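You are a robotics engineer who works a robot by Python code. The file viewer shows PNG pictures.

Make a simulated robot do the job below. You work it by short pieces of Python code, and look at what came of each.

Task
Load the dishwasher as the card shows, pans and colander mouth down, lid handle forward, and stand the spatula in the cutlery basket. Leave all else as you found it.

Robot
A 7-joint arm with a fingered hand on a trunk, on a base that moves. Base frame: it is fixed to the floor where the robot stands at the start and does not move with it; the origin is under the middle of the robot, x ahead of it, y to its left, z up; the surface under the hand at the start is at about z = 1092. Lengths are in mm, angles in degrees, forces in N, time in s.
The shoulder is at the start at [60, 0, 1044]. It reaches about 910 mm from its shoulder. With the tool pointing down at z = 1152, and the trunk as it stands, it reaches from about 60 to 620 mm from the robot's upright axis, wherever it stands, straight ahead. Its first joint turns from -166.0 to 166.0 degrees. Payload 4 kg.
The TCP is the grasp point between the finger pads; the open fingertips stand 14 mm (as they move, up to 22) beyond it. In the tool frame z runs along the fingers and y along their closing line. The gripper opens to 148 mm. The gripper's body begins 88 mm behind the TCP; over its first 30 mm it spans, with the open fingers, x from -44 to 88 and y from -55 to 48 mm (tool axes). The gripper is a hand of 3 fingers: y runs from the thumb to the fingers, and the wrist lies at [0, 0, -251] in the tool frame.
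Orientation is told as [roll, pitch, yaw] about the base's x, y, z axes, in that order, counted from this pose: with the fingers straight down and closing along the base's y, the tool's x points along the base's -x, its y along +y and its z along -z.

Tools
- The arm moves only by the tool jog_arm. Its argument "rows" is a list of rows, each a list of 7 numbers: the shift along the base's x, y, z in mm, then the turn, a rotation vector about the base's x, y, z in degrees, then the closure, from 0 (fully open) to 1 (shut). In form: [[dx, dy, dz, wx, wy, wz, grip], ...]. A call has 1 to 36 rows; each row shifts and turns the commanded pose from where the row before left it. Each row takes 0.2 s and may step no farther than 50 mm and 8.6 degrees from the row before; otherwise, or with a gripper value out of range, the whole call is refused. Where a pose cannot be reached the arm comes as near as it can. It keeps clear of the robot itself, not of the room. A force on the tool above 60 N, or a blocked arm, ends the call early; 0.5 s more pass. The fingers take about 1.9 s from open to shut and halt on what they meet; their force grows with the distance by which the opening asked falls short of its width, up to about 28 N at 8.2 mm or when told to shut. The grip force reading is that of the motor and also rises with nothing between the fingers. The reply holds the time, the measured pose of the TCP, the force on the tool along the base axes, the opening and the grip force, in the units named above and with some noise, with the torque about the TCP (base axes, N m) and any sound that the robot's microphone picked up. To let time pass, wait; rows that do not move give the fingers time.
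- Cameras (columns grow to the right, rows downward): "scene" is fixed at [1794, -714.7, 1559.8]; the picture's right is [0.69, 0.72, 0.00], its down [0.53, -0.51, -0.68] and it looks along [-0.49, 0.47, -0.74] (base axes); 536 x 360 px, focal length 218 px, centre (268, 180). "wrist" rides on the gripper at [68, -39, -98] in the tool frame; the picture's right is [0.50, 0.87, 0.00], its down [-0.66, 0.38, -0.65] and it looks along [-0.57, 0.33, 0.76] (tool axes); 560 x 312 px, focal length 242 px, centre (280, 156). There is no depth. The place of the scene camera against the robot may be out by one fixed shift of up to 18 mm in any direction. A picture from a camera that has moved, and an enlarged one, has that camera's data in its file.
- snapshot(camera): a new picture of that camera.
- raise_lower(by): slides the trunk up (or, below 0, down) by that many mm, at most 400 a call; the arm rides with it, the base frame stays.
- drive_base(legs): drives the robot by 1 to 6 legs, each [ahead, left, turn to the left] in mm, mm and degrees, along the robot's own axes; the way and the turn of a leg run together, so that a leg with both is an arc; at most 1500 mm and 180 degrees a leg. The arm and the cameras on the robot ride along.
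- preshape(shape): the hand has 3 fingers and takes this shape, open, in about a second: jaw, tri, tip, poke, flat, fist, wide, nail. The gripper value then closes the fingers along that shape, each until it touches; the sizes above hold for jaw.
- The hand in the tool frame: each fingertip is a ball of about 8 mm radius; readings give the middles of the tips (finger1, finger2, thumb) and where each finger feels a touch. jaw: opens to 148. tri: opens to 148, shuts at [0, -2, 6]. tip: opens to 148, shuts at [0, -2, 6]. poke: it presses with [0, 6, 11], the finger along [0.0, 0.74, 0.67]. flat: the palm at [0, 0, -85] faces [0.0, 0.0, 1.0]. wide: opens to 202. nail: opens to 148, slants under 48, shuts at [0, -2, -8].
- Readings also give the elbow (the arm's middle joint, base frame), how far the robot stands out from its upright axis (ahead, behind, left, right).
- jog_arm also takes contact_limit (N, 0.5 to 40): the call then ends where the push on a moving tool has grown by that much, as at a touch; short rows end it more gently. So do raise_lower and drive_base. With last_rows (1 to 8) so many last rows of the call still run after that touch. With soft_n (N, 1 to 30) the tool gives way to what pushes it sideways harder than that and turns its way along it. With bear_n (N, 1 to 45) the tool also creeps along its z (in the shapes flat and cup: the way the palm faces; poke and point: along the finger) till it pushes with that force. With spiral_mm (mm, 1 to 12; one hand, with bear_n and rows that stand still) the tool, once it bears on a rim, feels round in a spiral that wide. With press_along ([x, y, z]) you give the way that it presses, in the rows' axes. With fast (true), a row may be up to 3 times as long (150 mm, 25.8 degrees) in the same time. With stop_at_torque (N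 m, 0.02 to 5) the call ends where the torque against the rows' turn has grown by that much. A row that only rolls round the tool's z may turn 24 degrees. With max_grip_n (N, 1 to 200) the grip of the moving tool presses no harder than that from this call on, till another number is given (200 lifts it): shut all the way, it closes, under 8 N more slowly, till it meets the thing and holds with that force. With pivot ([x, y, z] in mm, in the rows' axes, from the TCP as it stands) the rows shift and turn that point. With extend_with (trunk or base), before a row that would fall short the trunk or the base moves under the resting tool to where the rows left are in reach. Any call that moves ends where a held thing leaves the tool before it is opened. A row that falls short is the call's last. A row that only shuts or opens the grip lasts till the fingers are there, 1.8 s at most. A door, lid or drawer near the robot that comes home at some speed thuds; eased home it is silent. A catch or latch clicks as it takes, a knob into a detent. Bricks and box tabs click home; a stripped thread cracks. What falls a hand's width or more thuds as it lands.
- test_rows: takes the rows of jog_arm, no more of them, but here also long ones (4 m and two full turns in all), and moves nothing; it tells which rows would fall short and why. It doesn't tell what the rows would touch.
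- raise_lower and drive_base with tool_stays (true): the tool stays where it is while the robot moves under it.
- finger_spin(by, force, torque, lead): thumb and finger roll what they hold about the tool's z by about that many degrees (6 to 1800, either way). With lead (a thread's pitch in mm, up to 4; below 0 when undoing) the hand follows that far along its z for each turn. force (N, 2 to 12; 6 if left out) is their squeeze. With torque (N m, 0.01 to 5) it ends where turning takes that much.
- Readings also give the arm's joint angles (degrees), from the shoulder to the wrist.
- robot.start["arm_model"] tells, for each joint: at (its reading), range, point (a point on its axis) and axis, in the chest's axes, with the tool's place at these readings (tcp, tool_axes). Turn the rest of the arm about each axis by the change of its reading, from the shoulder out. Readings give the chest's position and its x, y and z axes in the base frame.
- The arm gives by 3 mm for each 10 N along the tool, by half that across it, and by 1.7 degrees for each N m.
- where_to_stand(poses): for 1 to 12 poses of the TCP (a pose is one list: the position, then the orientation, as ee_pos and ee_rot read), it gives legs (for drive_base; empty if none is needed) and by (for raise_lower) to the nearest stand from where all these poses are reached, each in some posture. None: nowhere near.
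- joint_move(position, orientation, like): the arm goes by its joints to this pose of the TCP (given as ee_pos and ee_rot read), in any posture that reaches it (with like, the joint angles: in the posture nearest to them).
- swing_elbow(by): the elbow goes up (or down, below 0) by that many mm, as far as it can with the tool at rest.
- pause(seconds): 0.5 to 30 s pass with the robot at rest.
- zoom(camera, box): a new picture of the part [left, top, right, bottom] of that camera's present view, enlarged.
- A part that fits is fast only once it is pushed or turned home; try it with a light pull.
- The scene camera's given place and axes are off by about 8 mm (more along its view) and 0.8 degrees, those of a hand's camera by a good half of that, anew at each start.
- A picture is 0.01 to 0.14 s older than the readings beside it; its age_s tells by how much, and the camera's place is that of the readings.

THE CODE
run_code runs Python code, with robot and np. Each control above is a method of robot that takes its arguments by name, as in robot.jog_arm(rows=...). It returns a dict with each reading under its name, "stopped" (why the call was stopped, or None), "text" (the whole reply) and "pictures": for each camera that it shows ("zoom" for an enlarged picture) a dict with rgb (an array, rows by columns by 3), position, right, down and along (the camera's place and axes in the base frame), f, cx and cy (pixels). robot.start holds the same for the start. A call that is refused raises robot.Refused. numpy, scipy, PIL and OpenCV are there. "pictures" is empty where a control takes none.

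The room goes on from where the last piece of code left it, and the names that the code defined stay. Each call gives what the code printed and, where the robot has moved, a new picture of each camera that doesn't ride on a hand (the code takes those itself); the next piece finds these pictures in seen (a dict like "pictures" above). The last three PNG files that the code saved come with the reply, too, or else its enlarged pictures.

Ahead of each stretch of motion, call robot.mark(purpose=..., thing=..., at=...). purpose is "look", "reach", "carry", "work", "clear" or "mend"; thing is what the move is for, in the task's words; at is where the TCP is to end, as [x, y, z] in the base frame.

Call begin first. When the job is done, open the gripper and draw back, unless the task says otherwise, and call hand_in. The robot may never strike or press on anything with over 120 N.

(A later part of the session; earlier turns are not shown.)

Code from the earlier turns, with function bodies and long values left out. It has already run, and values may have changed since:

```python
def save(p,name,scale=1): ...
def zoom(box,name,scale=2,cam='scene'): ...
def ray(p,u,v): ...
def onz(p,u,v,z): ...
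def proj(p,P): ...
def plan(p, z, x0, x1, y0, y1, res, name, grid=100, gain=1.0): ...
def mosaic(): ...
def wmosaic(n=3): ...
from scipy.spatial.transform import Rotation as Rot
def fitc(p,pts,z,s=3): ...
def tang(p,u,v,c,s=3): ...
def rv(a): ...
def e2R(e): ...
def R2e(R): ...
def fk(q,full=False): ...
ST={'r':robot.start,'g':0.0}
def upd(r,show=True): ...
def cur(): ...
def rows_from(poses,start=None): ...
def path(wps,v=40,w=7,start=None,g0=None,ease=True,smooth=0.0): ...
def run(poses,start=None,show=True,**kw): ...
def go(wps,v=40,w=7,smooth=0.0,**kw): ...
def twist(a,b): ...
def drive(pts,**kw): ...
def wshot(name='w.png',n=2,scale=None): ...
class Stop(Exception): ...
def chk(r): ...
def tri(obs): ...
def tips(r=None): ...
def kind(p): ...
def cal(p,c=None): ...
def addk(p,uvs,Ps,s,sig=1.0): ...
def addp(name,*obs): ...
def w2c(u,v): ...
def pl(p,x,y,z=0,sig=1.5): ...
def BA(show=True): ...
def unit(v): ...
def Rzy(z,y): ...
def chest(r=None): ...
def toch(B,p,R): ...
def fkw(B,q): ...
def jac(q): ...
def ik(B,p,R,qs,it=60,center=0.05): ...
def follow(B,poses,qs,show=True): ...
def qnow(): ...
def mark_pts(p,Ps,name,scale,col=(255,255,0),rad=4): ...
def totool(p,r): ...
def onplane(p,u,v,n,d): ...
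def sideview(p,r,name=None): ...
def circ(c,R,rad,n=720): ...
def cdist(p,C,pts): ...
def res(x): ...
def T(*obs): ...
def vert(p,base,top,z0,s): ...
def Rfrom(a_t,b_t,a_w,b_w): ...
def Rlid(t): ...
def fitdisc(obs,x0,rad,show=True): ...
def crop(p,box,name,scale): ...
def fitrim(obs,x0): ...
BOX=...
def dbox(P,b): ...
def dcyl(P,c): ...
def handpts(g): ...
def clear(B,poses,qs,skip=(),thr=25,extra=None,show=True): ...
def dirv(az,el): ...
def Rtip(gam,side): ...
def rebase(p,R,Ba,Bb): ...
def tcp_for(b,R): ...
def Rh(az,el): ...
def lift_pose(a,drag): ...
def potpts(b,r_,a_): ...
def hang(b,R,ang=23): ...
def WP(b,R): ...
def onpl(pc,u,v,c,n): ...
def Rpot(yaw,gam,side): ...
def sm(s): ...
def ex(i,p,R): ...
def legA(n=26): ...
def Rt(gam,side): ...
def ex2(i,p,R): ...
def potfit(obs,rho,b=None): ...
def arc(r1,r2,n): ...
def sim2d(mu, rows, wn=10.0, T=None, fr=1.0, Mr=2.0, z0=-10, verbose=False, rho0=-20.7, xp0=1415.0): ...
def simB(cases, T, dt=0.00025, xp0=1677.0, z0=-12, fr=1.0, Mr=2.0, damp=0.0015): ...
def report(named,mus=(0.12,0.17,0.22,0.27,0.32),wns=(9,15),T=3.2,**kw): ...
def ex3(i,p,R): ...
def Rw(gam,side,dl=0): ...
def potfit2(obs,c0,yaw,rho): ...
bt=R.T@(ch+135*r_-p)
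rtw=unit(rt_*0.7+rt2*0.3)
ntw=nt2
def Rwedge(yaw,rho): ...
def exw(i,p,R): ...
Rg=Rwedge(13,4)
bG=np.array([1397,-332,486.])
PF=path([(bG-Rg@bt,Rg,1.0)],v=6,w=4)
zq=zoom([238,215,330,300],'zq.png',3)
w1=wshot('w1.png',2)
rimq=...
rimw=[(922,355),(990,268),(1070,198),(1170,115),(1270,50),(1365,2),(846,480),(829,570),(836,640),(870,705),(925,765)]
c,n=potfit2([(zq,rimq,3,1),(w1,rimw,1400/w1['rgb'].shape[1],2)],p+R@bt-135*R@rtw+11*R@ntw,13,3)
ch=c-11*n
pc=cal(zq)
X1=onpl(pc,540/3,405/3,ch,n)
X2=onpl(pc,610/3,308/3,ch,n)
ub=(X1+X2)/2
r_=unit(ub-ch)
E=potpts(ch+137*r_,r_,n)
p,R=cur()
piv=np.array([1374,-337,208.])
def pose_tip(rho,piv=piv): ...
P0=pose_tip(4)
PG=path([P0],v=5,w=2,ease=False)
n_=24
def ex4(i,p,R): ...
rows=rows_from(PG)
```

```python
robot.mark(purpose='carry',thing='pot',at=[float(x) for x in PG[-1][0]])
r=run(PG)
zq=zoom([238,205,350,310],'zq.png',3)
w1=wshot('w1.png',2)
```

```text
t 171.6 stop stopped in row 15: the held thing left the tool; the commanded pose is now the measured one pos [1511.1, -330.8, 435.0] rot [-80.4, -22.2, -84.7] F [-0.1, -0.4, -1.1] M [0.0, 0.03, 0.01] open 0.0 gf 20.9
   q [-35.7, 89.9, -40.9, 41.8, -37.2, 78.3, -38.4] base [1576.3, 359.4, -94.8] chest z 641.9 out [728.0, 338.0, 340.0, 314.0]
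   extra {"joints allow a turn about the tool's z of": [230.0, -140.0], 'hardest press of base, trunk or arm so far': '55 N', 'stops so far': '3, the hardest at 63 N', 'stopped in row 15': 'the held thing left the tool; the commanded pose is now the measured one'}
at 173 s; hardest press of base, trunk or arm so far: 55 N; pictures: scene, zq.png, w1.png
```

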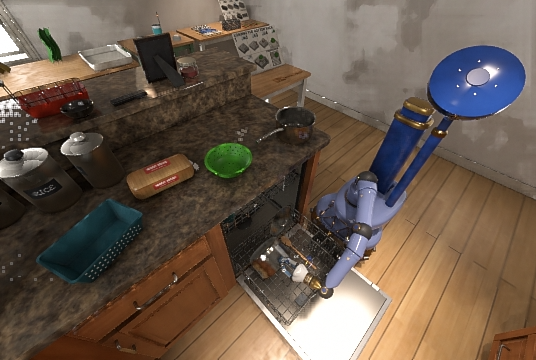

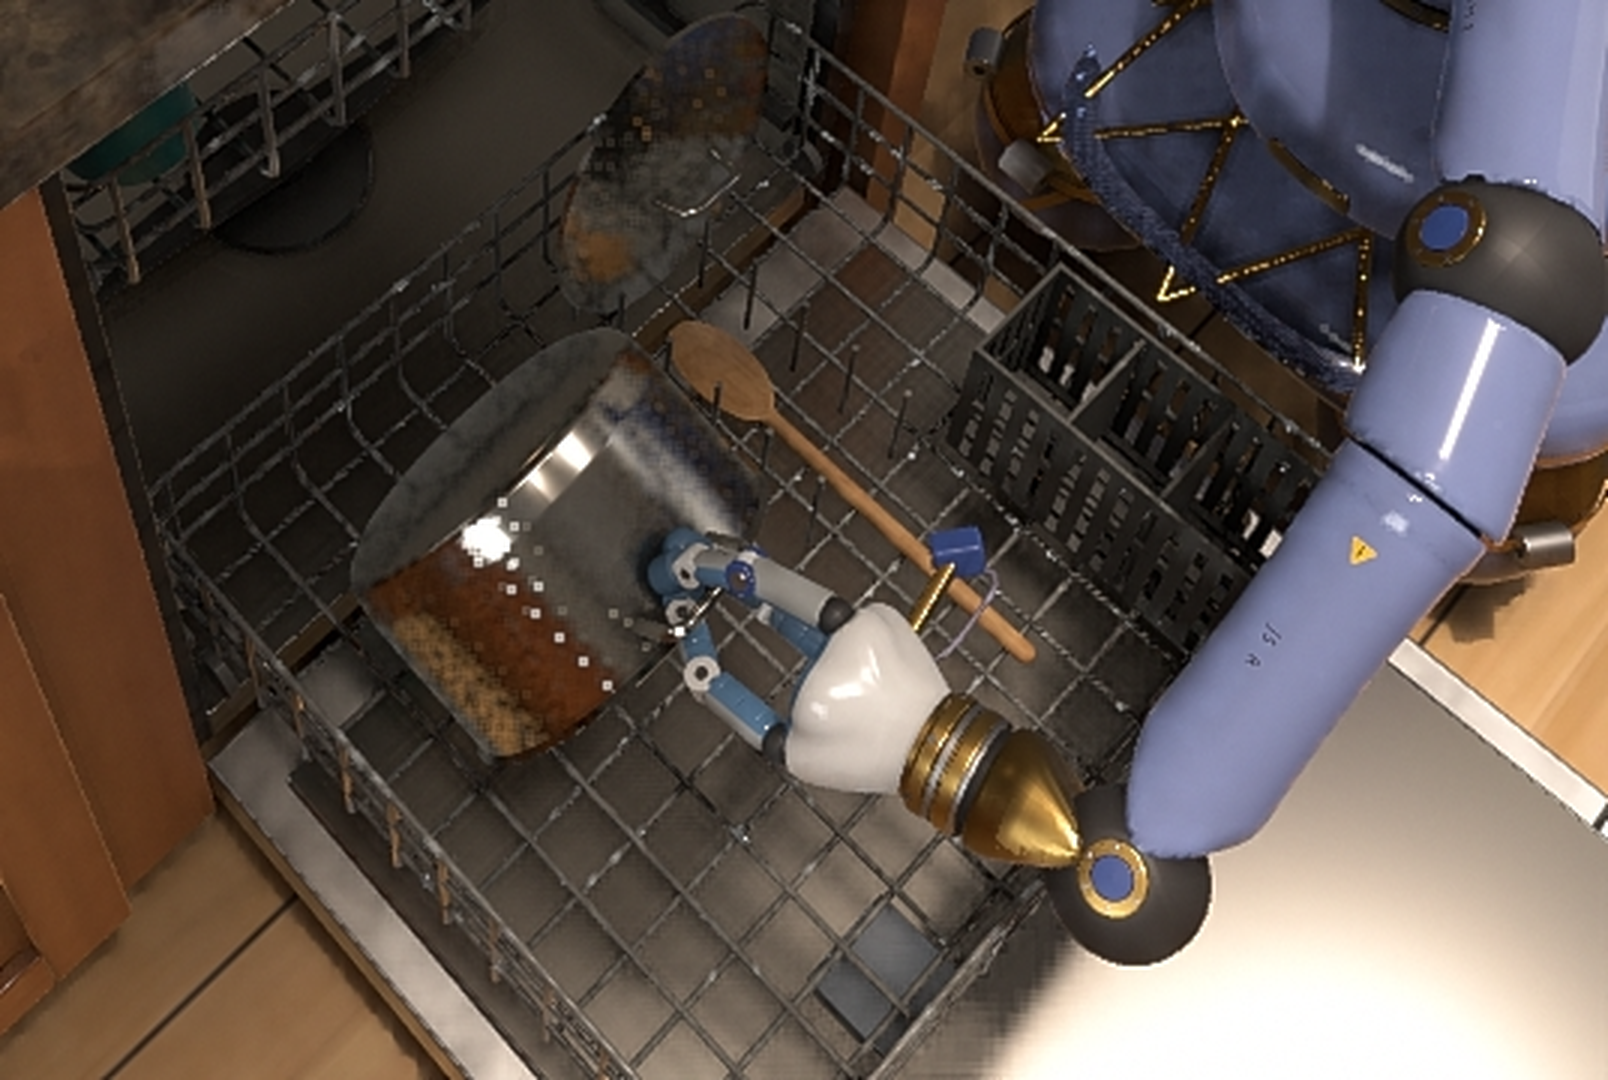

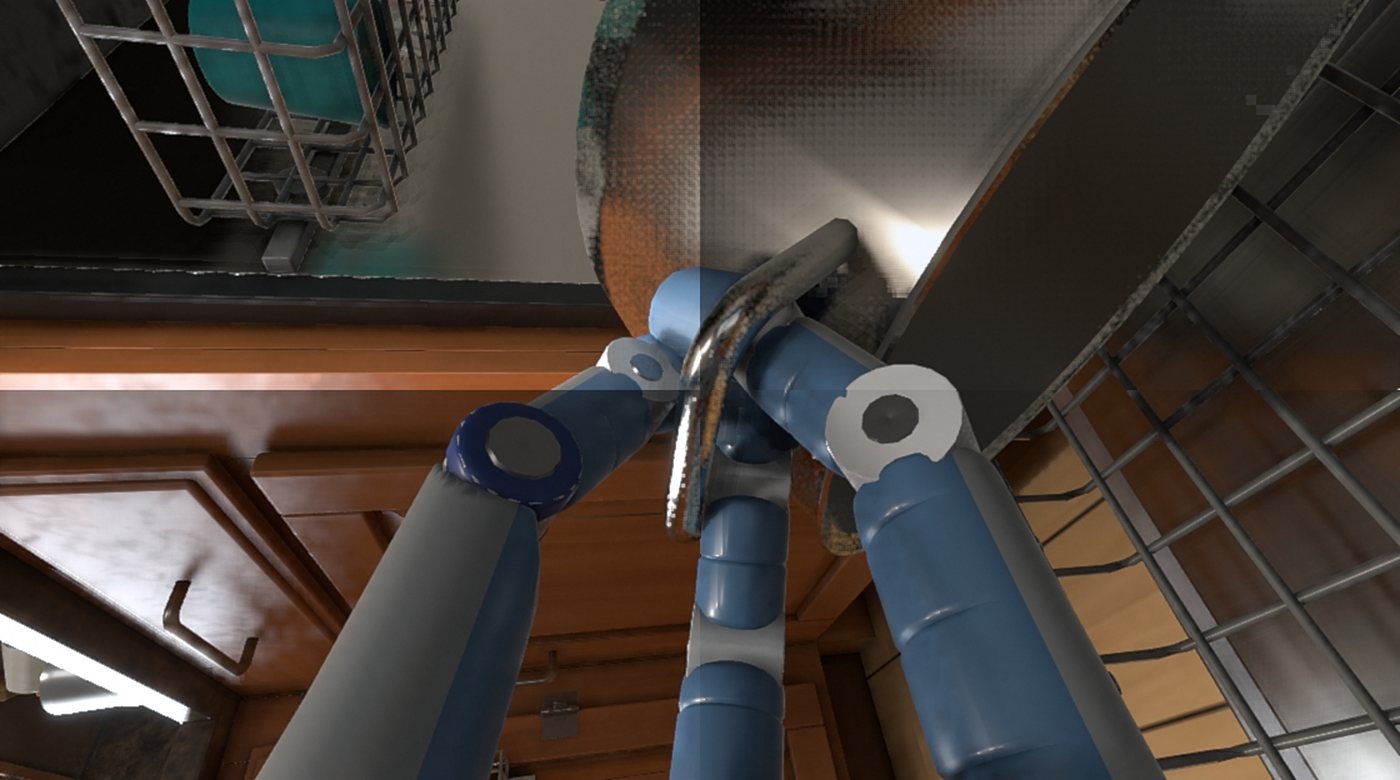

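```python
print(ST['r']['fingertips'],ST['r'].get('touch'))
zh=zoom([268,248,305,283],'zh.png',2.5)
rimw=[(880,350),(935,255),(1010,140),(1115,8),(1360,5),(1270,140),(1165,280),(1050,400),(985,455),(850,555),(825,535)]
rimq=[(490,750),(510,760),(560,740),(620,692),(755,530),(762,495)]
c,n=potfit2([(zq,rimq,3,1),(w1,rimw,1400/w1['rgb'].shape[1],2)],[1458,-335,315],3,33)
ch=c-11*n; t=unit(np.cross([0,0,1.],n)); r_=np.cross(n,t); p,R=cur()
print('upper',(ch+135*r_).round(1),'lower',(ch-135*r_).round(1),'bt',R.T@(ch+135*r_-p))
mark_pts(zq,potpts(ch+137*r_,r_,n),'a.png',2.5)
```

```text
[[10.8, -9.9, 4.7], [12.7, 6.1, -0.9], [0.4, 0.1, 3.1]] None
centre [1470.8 -325.5  315. ] n [ 0.866  0.095 -0.491] rms 1.58
yaw 6.3 rho 29.4
upper [1527.2 -319.3  438. ] lower [1395.5 -333.8  202.8] bt [  8.08161341  -3.59586326 -17.92684921]
at 175 s; hardest press of base, trunk or arm so far: 55 N; pictures: zh.png, a.png
```

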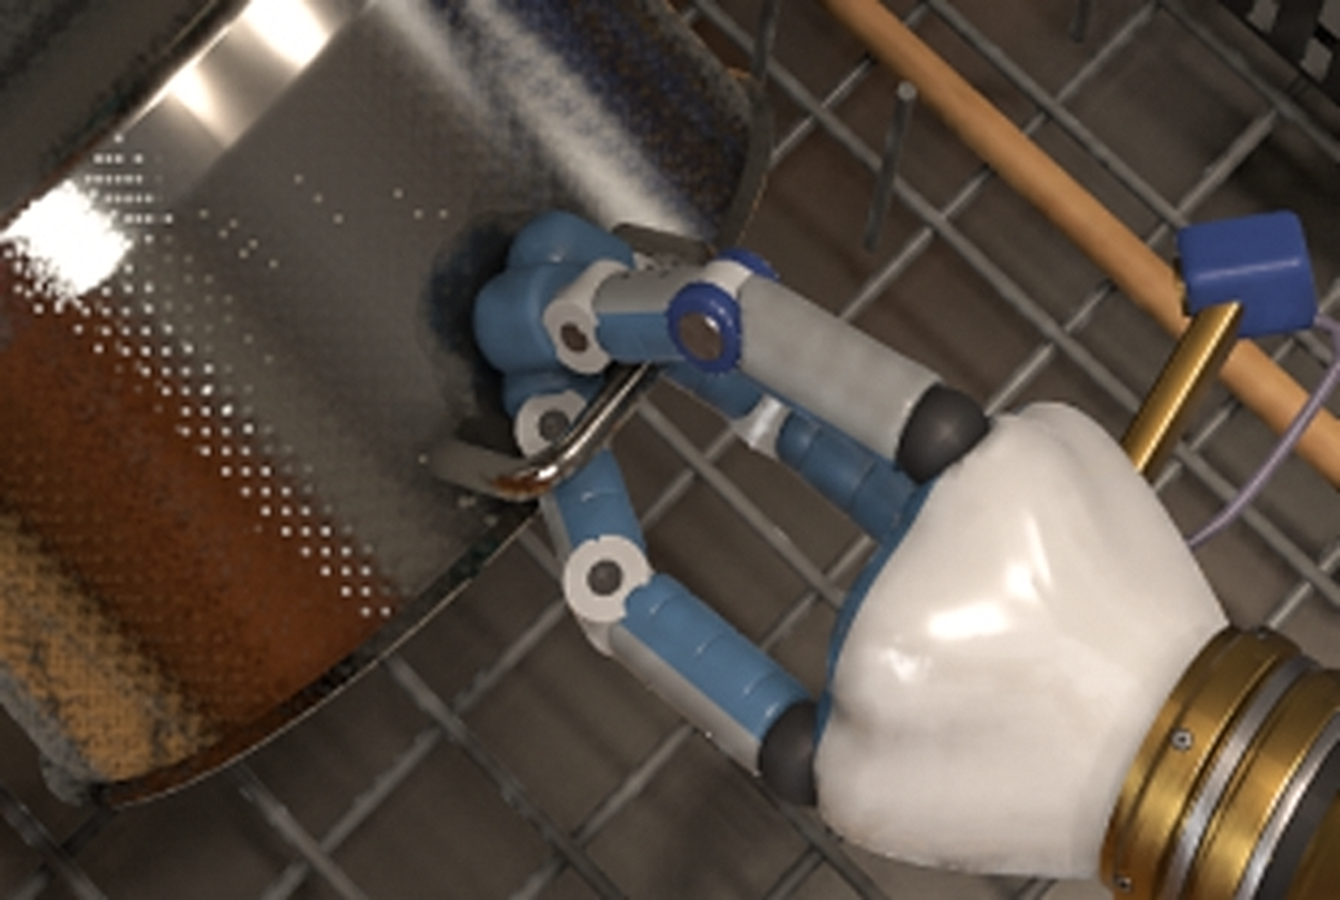

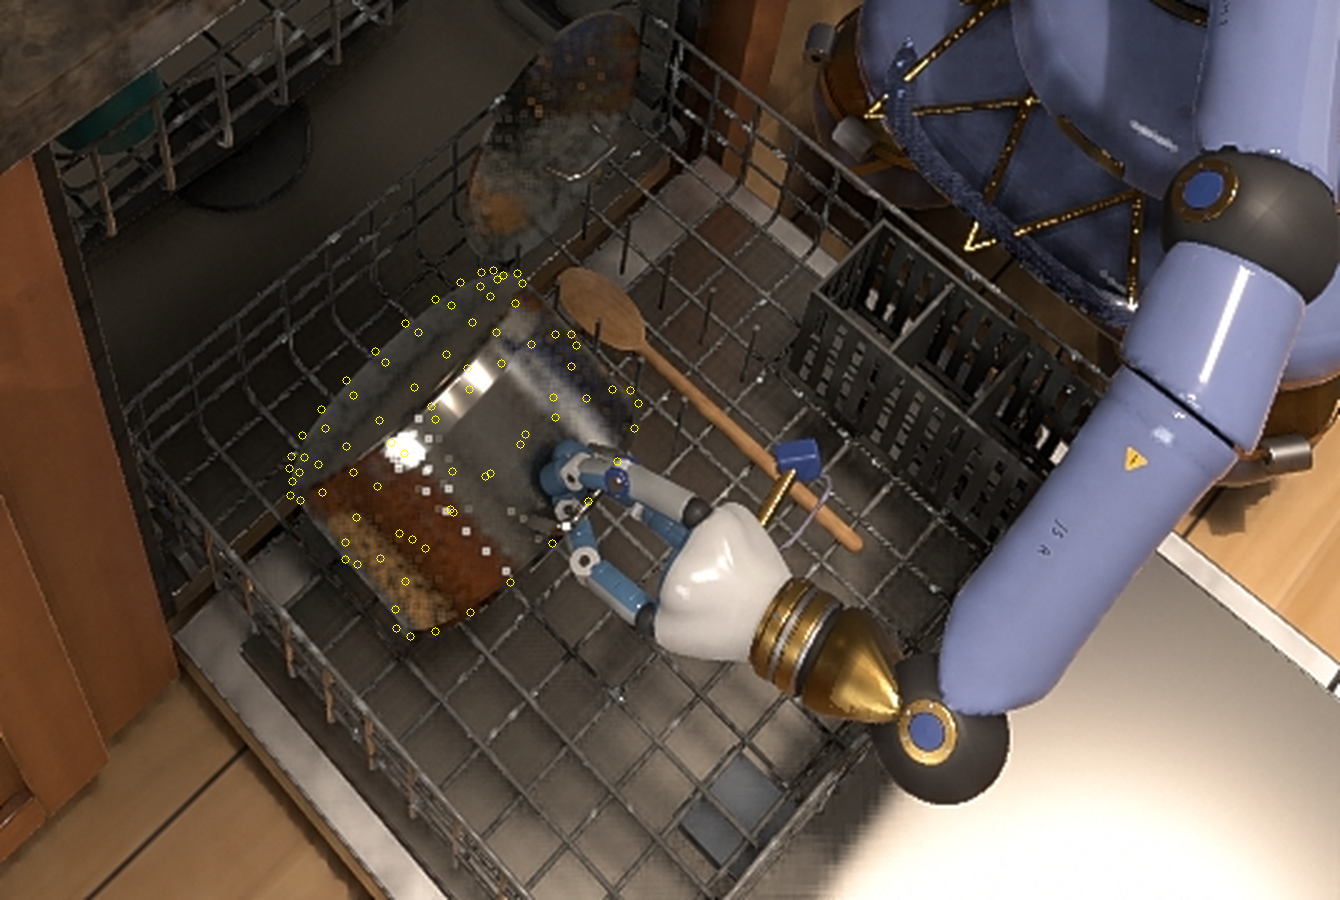

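```python
p,R=cur(); piv=np.array([1391,-334,208.])
def pose_tip2(rho,piv):
    k=np.clip((rho-30)/38,0,1)
    b=piv+269*np.array([np.sin(np.radians(rho)),0,np.cos(np.radians(rho))])+np.array([0,11,0])*(1-k)
    Rr=Rw(np.interp(rho,[30,68],[80,32]),np.interp(rho,[30,68],[8.8,12]),np.interp(rho,[30,68],[21,16]))
    bt_=np.array([8,-3.6,-17.])*(1-k)+np.array([6,-2,-12.])*k
    return (b-Rr@bt_,Rr,1.0)
P0=pose_tip2(30,piv); print(P0[0].round(1),p,np.degrees(Rot.from_matrix(P0[1]@R.T).magnitude()))
n_=14; PG=[]
for i in range(1,n_+1):
    s=sm(i/n_)*0.6+0.4*i/n_; P=pose_tip2(30+38*s,piv); PG.append((P[0]+(p-P0[0])*(1-s),P[1],1.0))
pe,Re,_=PG[-1]
PS=[(pe+np.array([-50*k,0,0]),Re,1.0) for k in (1,2)]
Q=clear(chest(),PG+PS,qnow(),thr=30); rows=rows_from(PG+PS); print(max(np.linalg.norm(x[3:6]) for x in rows))
PS=[(pe+np.array([-49.9*k,0,0]),Re,1.0) for k in (1,2)]
robot.mark(purpose='carry',thing='pot',at=[float(x) for x in PS[-1][0]])
r=run(PG+PS)
zq=zoom([238,205,350,310],'zq.png',3)
w1=wshot('w1.png',2)
```

```text
[1510.4 -334.3  437.8] [1511.1 -330.8  435. ] 1.0010939254241606
worst 0.0 end [-22.  75. -17.  59. -25.  44. -46.] min [-36.  75. -39.  42. -36.  44. -46.] max [-22.  88. -16.  59. -22.  77. -38.] elbow [1661.  -24.  694.]
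  n 16 close: {'rackF': (15, 'f12', 13)}
4.387549985041959
t 179.3 stop None pos [1535.3, -344.8, 298.2] rot [-29.6, -18.6, -98.0] F [-1.6, 0.1, 0.3] M [-0.11, 0.11, -0.12] open 0.0 gf 28.0
   q [-23.2, 76.7, -19.7, 56.7, -21.5, 45.0, -47.6] base [1576.3, 359.4, -94.8] chest z 641.8 out [731.0, 338.0, 339.0, 314.0]
   extra {'touch': [None, [-1.0, 8.6, -13.1], [2.8, -2.4, -10.4]], "joints allow a turn about the tool's z of": [250.0, -140.0], 'hardest press of base, trunk or arm so far': '55 N', 'stops so far': '3, the hardest at 63 N'}
at 179 s; hardest press of base, trunk or arm so far: 55 N; pictures: scene, zq.png, w1.png
```

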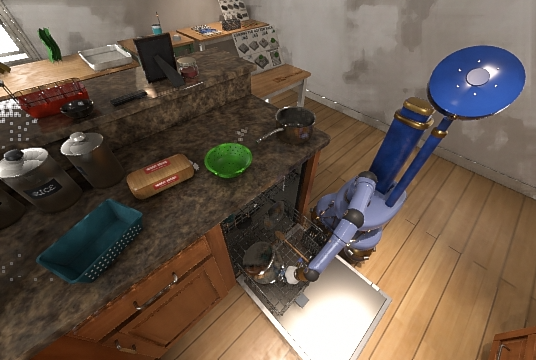

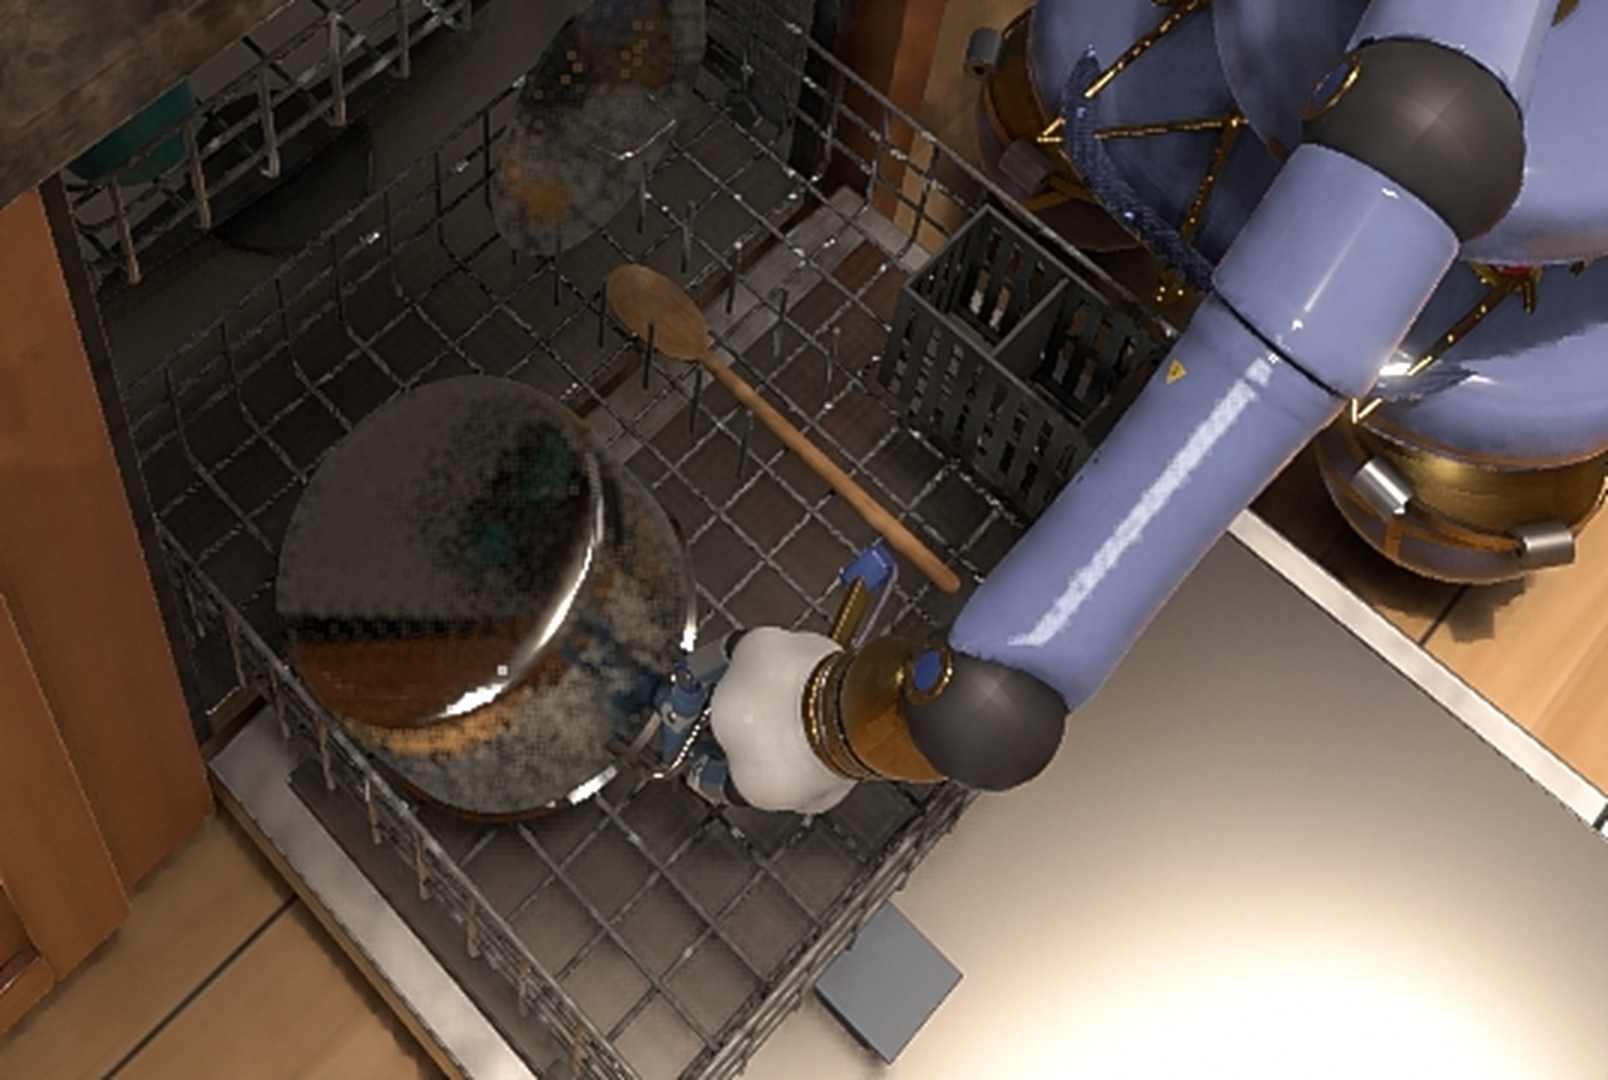

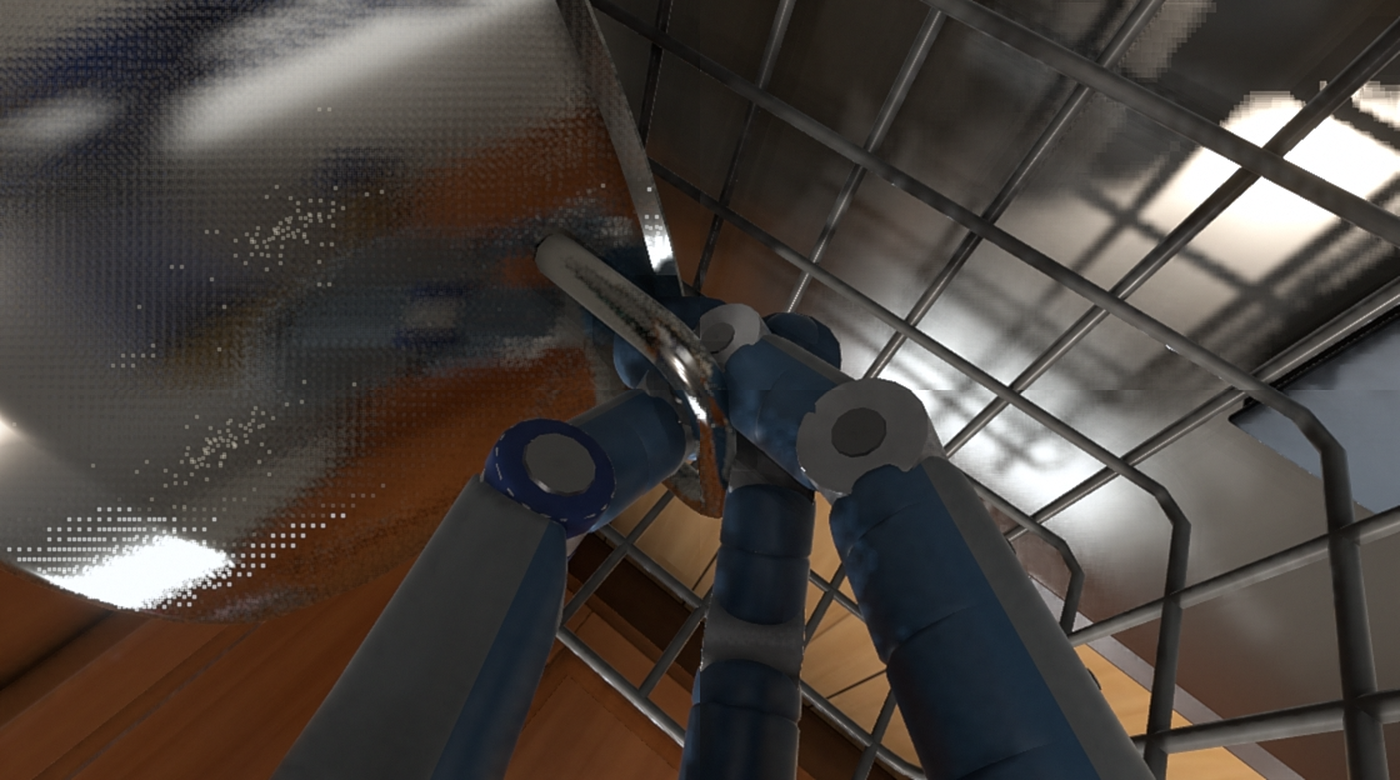

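```python
pc=cal(zq)
print(onz(pc,1060/3,268/3,323).round(1),onz(pc,988/3,207/3,323).round(1))
print(ST['r']['fingertips'])
rimq=[(400,790),(450,815),(510,824),(570,808),(625,770),(690,660),(697,600),(688,540),(665,500)]
rimw=[(590,5),(625,95),(655,175),(680,270)]
c,n=potfit2([(zq,rimq,3,1),(w1,rimw,1400/w1['rgb'].shape[1],2)],[1420,-338,250],0,68)
ch=c-11*n; t=unit(np.cross([0,0,1.],n)); r_=np.cross(n,t); p,R=cur()
print('upper',(ch+135*r_).round(1),'lower',(ch-135*r_).round(1),'bt',R.T@(ch+135*r_-p))
mark_pts(zq,potpts(ch+137*r_,r_,n),'a.png',2.5)
zh=zoom([268,255,305,290],'zh.png',2.5)
```

```text
[1511.7   21.8  323. ] [1453.6   23.6  323. ]
[[2.8, -14.1, 0.6], [21.1, 7.1, -3.9], [-0.5, 10.3, -0.8]]
centre [1422.8 -355.5  255.2] n [ 0.28   0.258 -0.925] rms 0.41
yaw 42.6 rho 67.6
upper [1511.6 -273.8  316.7] lower [1327.9 -443.   214. ] bt [ 57.63176459 -48.21630888 -17.34189497]
at 179 s; hardest press of base, trunk or arm so far: 55 N; pictures: a.png, zh.png
```

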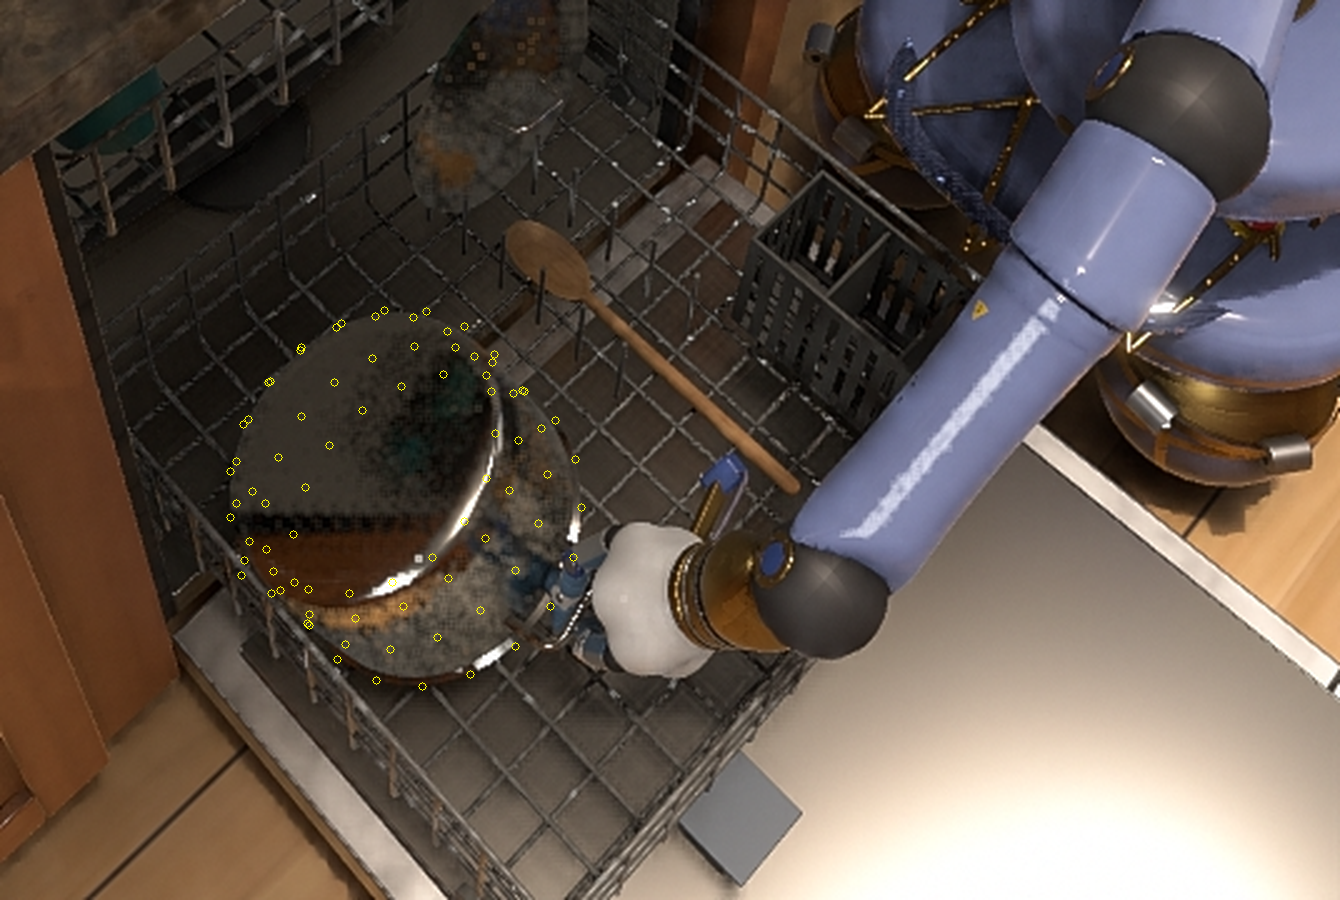

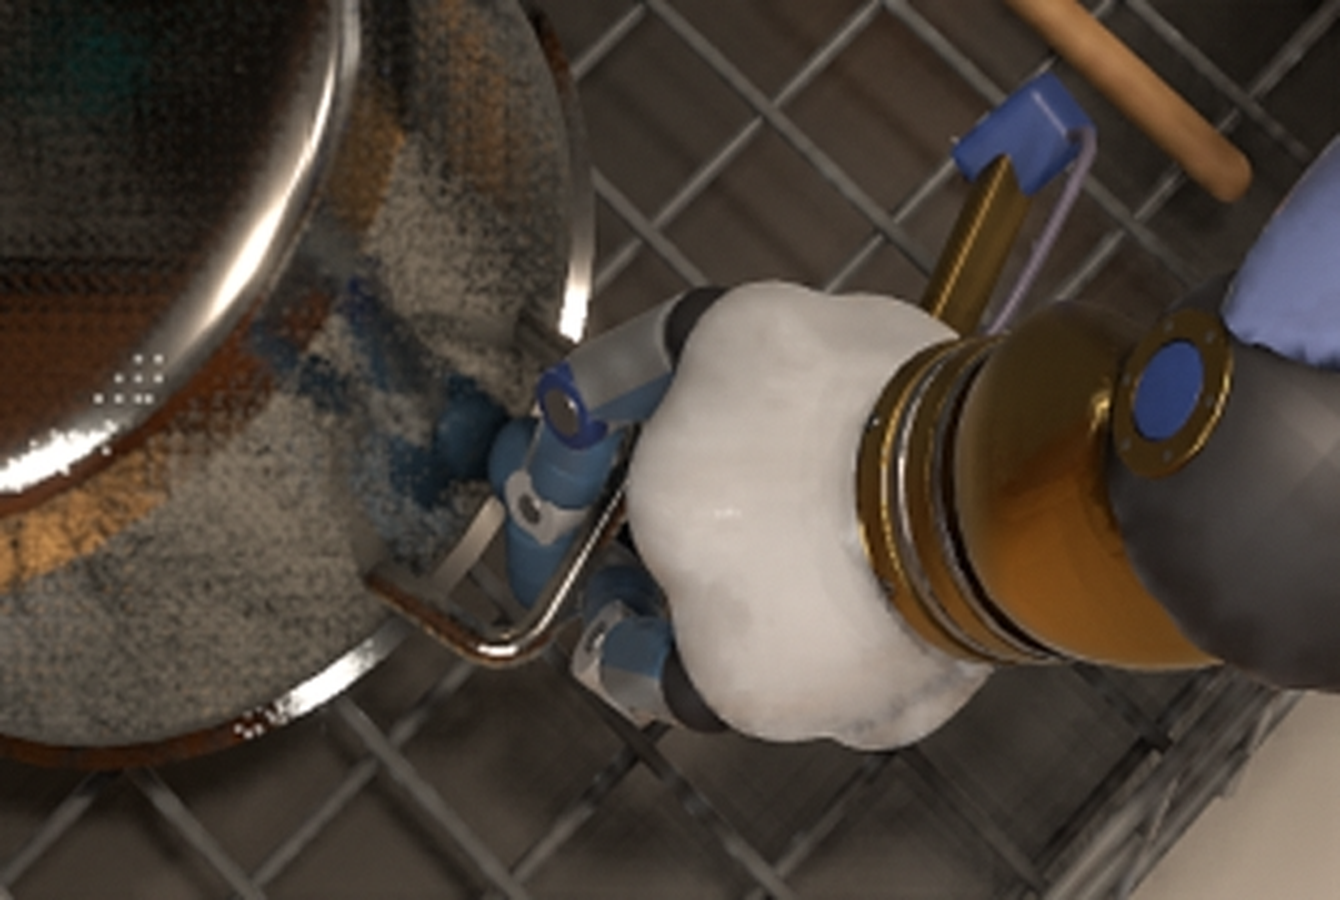

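```python
ph=cal(zh); p,R=cur()
A1=onpl(ph,372/2.5,580/2.5,ch,n); A2=onpl(ph,520/2.5,325/2.5,ch,n); C1=onpl(ph,500/2.5,655/2.5,ch,n); C2=onpl(ph,625/2.5,492/2.5,ch,n); C3=onpl(ph,560/2.5,590/2.5,ch,n)
for X in (A1,A2,C1,C2,C3): print(X.round(1),np.linalg.norm(X-ch).round(1))
r_=unit((A1+A2)/2-ch); t=np.cross(r_,n)
print('r_',r_.round(3),'t',t.round(3),'upper',(ch+135*r_).round(1),'lower',(ch-135*r_).round(1))
print('tool: bar',(R.T@(ch+135*r_-p)).round(1),'t',(R.T@t).round(2),'r',(R.T@r_).round(2),'n',(R.T@n).round(2))
E=potpts(ch+137*r_,r_,n); print(E.min(0).round(),E.max(0).round())
```

```text
[1513.1 -375.6  288.8] 97.8
[1499.8 -316.   301.3] 97.4
[1545.6 -369.7  300.3] 131.1
[1542.9 -328.5  310.9] 134.6
[1546.2 -352.   305.4] 132.8
r_ [0.937 0.136 0.321] t [-0.208  0.957  0.203] upper [1546.3 -340.   308.7] lower [1293.2 -376.7  222. ]
tool: bar [  2.6   3.  -15.4] t [ 0.81 -0.54 -0.25] r [ 0.15  0.6  -0.79] n [0.57 0.6  0.56]
[1281. -484.  214.] [1527. -251.  405.]
at 179 s; hardest press of base, trunk or arm so far: 55 N; pictures: none, as the robot has not moved
```

```python
def push1d(rows,F,M,fr,cv,gap,wn=11.,T=None):
    F,M,fr,cv=[np.asarray(a,float) for a in (F,M,fr,cv)]; dt=1e-3
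    tt=np.arange(len(rows)+1)*0.2; cx=np.r_[0,np.cumsum(rows)]/1e3; T=T or tt[-1]+1.5
    h=hv=0.; x=np.zeros_like(F); v=np.zeros_like(F); vimp=np.zeros_like(F)
    for k in range(int(T/dt)):
        hv+=dt*(wn*wn*(np.interp(k*dt,tt,cx)-h)-2*wn*hv); h+=dt*hv
        pen=h-x-gap/1e3; fw=np.where(pen>0,np.maximum(0,3000*pen+40*(hv-v)),0)
        vimp=np.where((pen>0)&(vimp==0),hv-v,vimp)
        v+=dt*(F*np.tanh((hv-v)/0.003)+fw-fr*np.tanh(v/0.002)-cv*v)/M; x+=dt*v
    return x*1e3,(h-x)*1e3,vimp*1e3
rng=np.random.default_rng(0); n_=6000
F=rng.uniform(0.9,2.3,n_); M=rng.uniform(1.2,4.5,n_); fr=rng.uniform(0.1,2,n_); cv=rng.uniform(0,1,n_)**2*15
xr,sl,_=push1d([50,50],F,M,fr,cv,500)
ok=np.abs(xr-58)<5; print(ok.sum(),[np.percentile(a[ok],[10,50,90]).round(2) for a in (F,M,fr,cv)])
F,M,fr,cv=F[ok]*0.9,M[ok],fr[ok],cv[ok]
for rows in ([50,50,50,30,15,8,3],[50,50,50,50,30,15,8,3],[100,35,20,10,5],[80,50,25,15,8,3],[120,30,15,8,3],[70,60,30,18,9,3],[140],[100,20,10,5]):
    xr,sl,vi=push1d(rows,F,M,fr,cv,95)
    print(rows,sum(rows),'rack',np.percentile(xr,[5,50,95]).round(),'slide',np.percentile(sl,[5,50,95]).round(),'imp',np.percentile(vi,[5,50,95]).round())
```

```text
560 [array([1.23, 1.85, 2.21]), array([1.61, 2.81, 4.15]), array([0.2 , 0.63, 1.22]), array([ 0.16,  3.3 , 11.12])]
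[50, 50, 50, 30, 15, 8, 3] 206 rack [111. 123. 138.] slide [68. 83. 95.] imp [ 0.  0. 69.]
[50, 50, 50, 50, 30, 15, 8, 3] 256 rack [161. 161. 179.] slide [77. 95. 95.] imp [  0.  63. 153.]
[100, 35, 20, 10, 5] 170 rack [75. 79. 86.] slide [84. 91. 95.] imp [ 0.  0. 55.]
[80, 50, 25, 15, 8, 3] 181 rack [ 86.  93. 101.] slide [80. 88. 95.] imp [ 0.  0. 43.]
[120, 30, 15, 8, 3] 176 rack [ 81.  81. 106.] slide [70. 95. 95.] imp [ 65. 126. 169.]
[70, 60, 30, 18, 9, 3] 190 rack [ 95.  99. 109.] slide [81. 91. 95.] imp [ 0.  0. 84.]
[140] 140 rack [45. 47. 75.] slide [65. 93. 95.] imp [  0. 110. 167.]
[100, 20, 10, 5] 135 rack [53. 59. 64.] slide [71. 76. 82.] imp [0. 0. 0.]
at 179 s; hardest press of base, trunk or arm so far: 55 N; pictures: none, as the robot has not moved
```

```python
p,R=cur(); bt2=np.array([2.6,3,-15.4]); Rs=Rw(30,15,38)
print((Rs@unit([.81,-.54,-.25])).round(2))
P1=(np.array([1546,-338,264.])-Rs@bt2,Rs,1.0)
PH=path([P1],v=12,w=5)
x=0; 
for d in (105,35,20,10,5):
    x+=d; PH.append((P1[0]-[x,0,0],Rs,1.0))
BOX0=dict(BOX)
def shift_rack(d):
    for k in ('rackF','rackB','rackL','rackR','rackfloor','basket','tines1','tines2','lid','pot','spoon','colr','panr','panrh'):
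        if k in BOX0: b=list(BOX0[k]); b[0]+=d; b[1]+=d; BOX[k]=tuple(b)
shift_rack(-58); Q=clear(chest(),PH[:-5],qnow(),thr=40); shift_rack(-140); Q=clear(chest(),PH[-4:],Q[-1],thr=40); print(Q[-1].round())
robot.mark(purpose='carry',thing='pot',at=[float(x) for x in PH[-1][0]])
r=run(PH,fast=True)
zq=zoom([225,195,337,300],'zq.png',3)
w1=wshot('w1.png',2)
```

```text
[ 0.06  1.   -0.04]
worst 0.0 end [-24.  80. -22.  60. -19.  36. -24.] min [-24.  77. -22.  57. -21.  36. -45.] max [-23.  80. -20.  60. -19.  44. -24.] elbow [1670.  -24.  667.]
  n 6 close: {'rackF': (31, 'f13', 5), 'rackfloor': (23, 'f10', 5)}
worst 0.0 end [ -5.  80. -19.  59. -23.  27. -37.] min [-10.  79. -21.  59. -23.  27. -37.] max [ -5.  80. -19.  61. -21.  27. -34.] elbow [1563.  -39.  669.]
  n 4 close: {'rackfloor': (23, 'f10', 0)}
[ -5.  80. -19.  59. -23.  27. -37.]
t 182.8 stop None pos [1359.9, -342.6, 255.5] rot [-17.2, -29.1, -118.6] F [-1.4, -1.1, -0.2] M [-0.04, 0.31, 0.08] open 0.0 gf 28.6
   q [-6.5, 79.8, -21.2, 59.6, -19.2, 25.8, -39.7] base [1576.3, 359.4, -94.8] chest z 641.9 out [741.0, 338.0, 339.0, 314.0]
   extra {'touch': [None, [0.3, 9.7, -15.9], [1.3, 1.4, -11.7]], "joints allow a turn about the tool's z of": [260.0, -150.0], 'hardest press of base, trunk or arm so far': '55 N', 'stops so far': '3, the hardest at 63 N'}
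at 183 s; hardest press of base, trunk or arm so far: 55 N; pictures: scene, zq.png, w1.png
```

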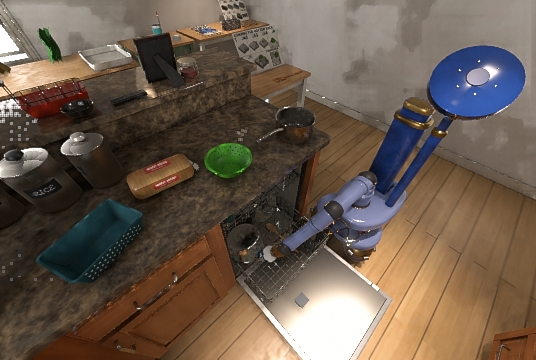

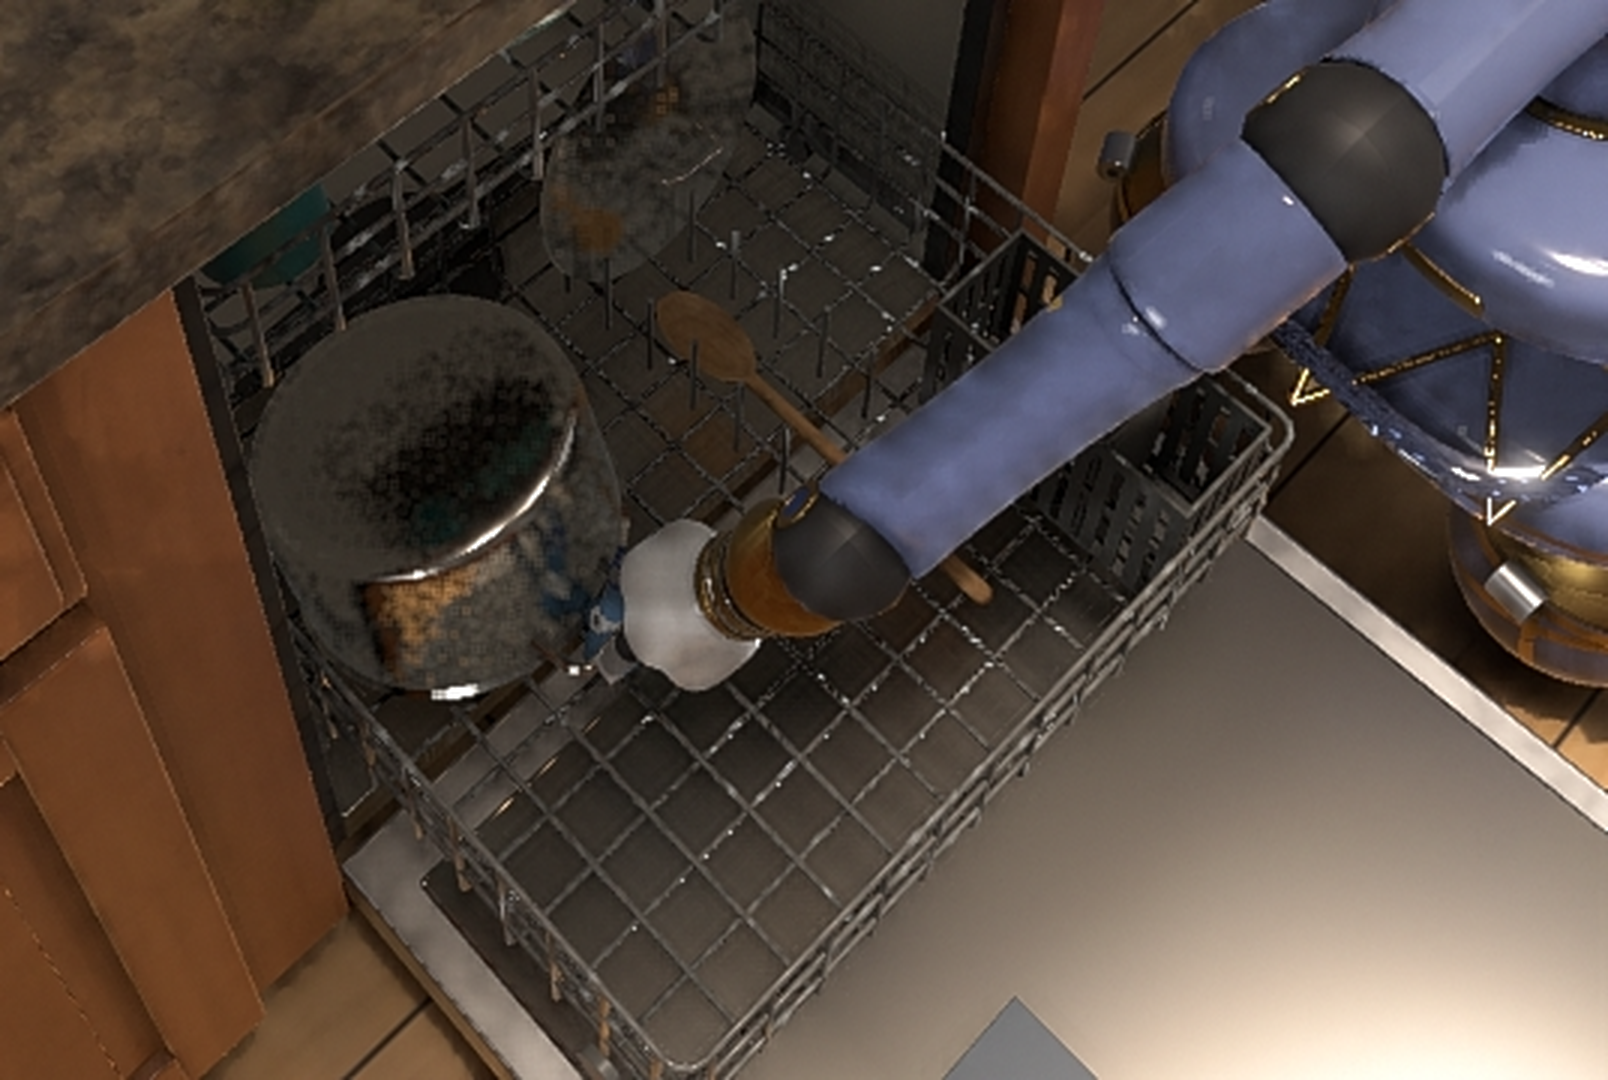

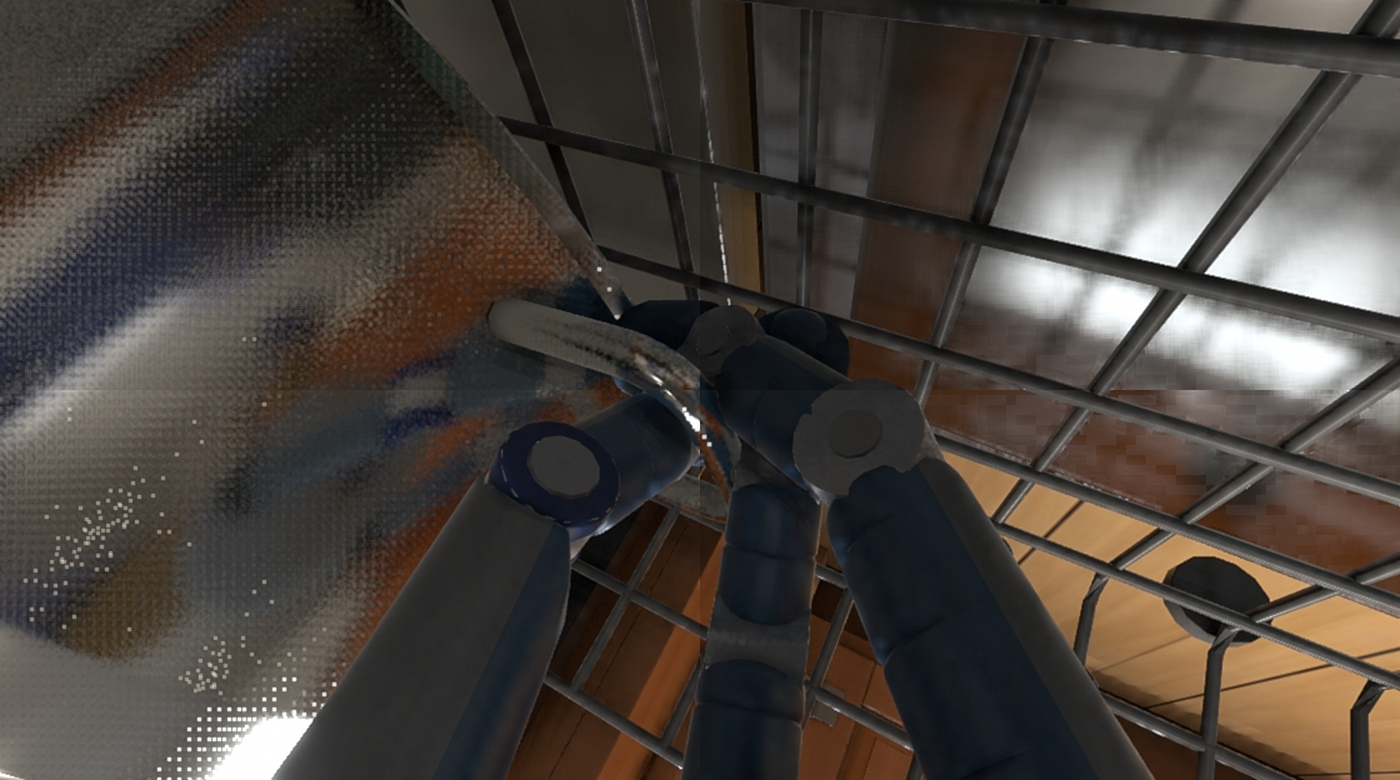

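```python
pc=cal(zq)
bk=onz(pc,1022/3,232/3,323); print(bk.round(1),'rack shift',bk[0]-1511.7)
zh=zoom([238,220,283,265],'zh.png',3)
p,R=cur(); print(p+R@bt2, ST['r']['fingertips'])
```

```text
[1372.4   22.4  323. ] rack shift -139.3164833662545
[1370.72023169 -338.25432308  266.31469732] [[2.3, -14.6, 0.7], [22.2, 7.3, -4.7], [-0.4, 11.2, -2.7]]
at 183 s; hardest press of base, trunk or arm so far: 55 N; pictures: zh.png
```

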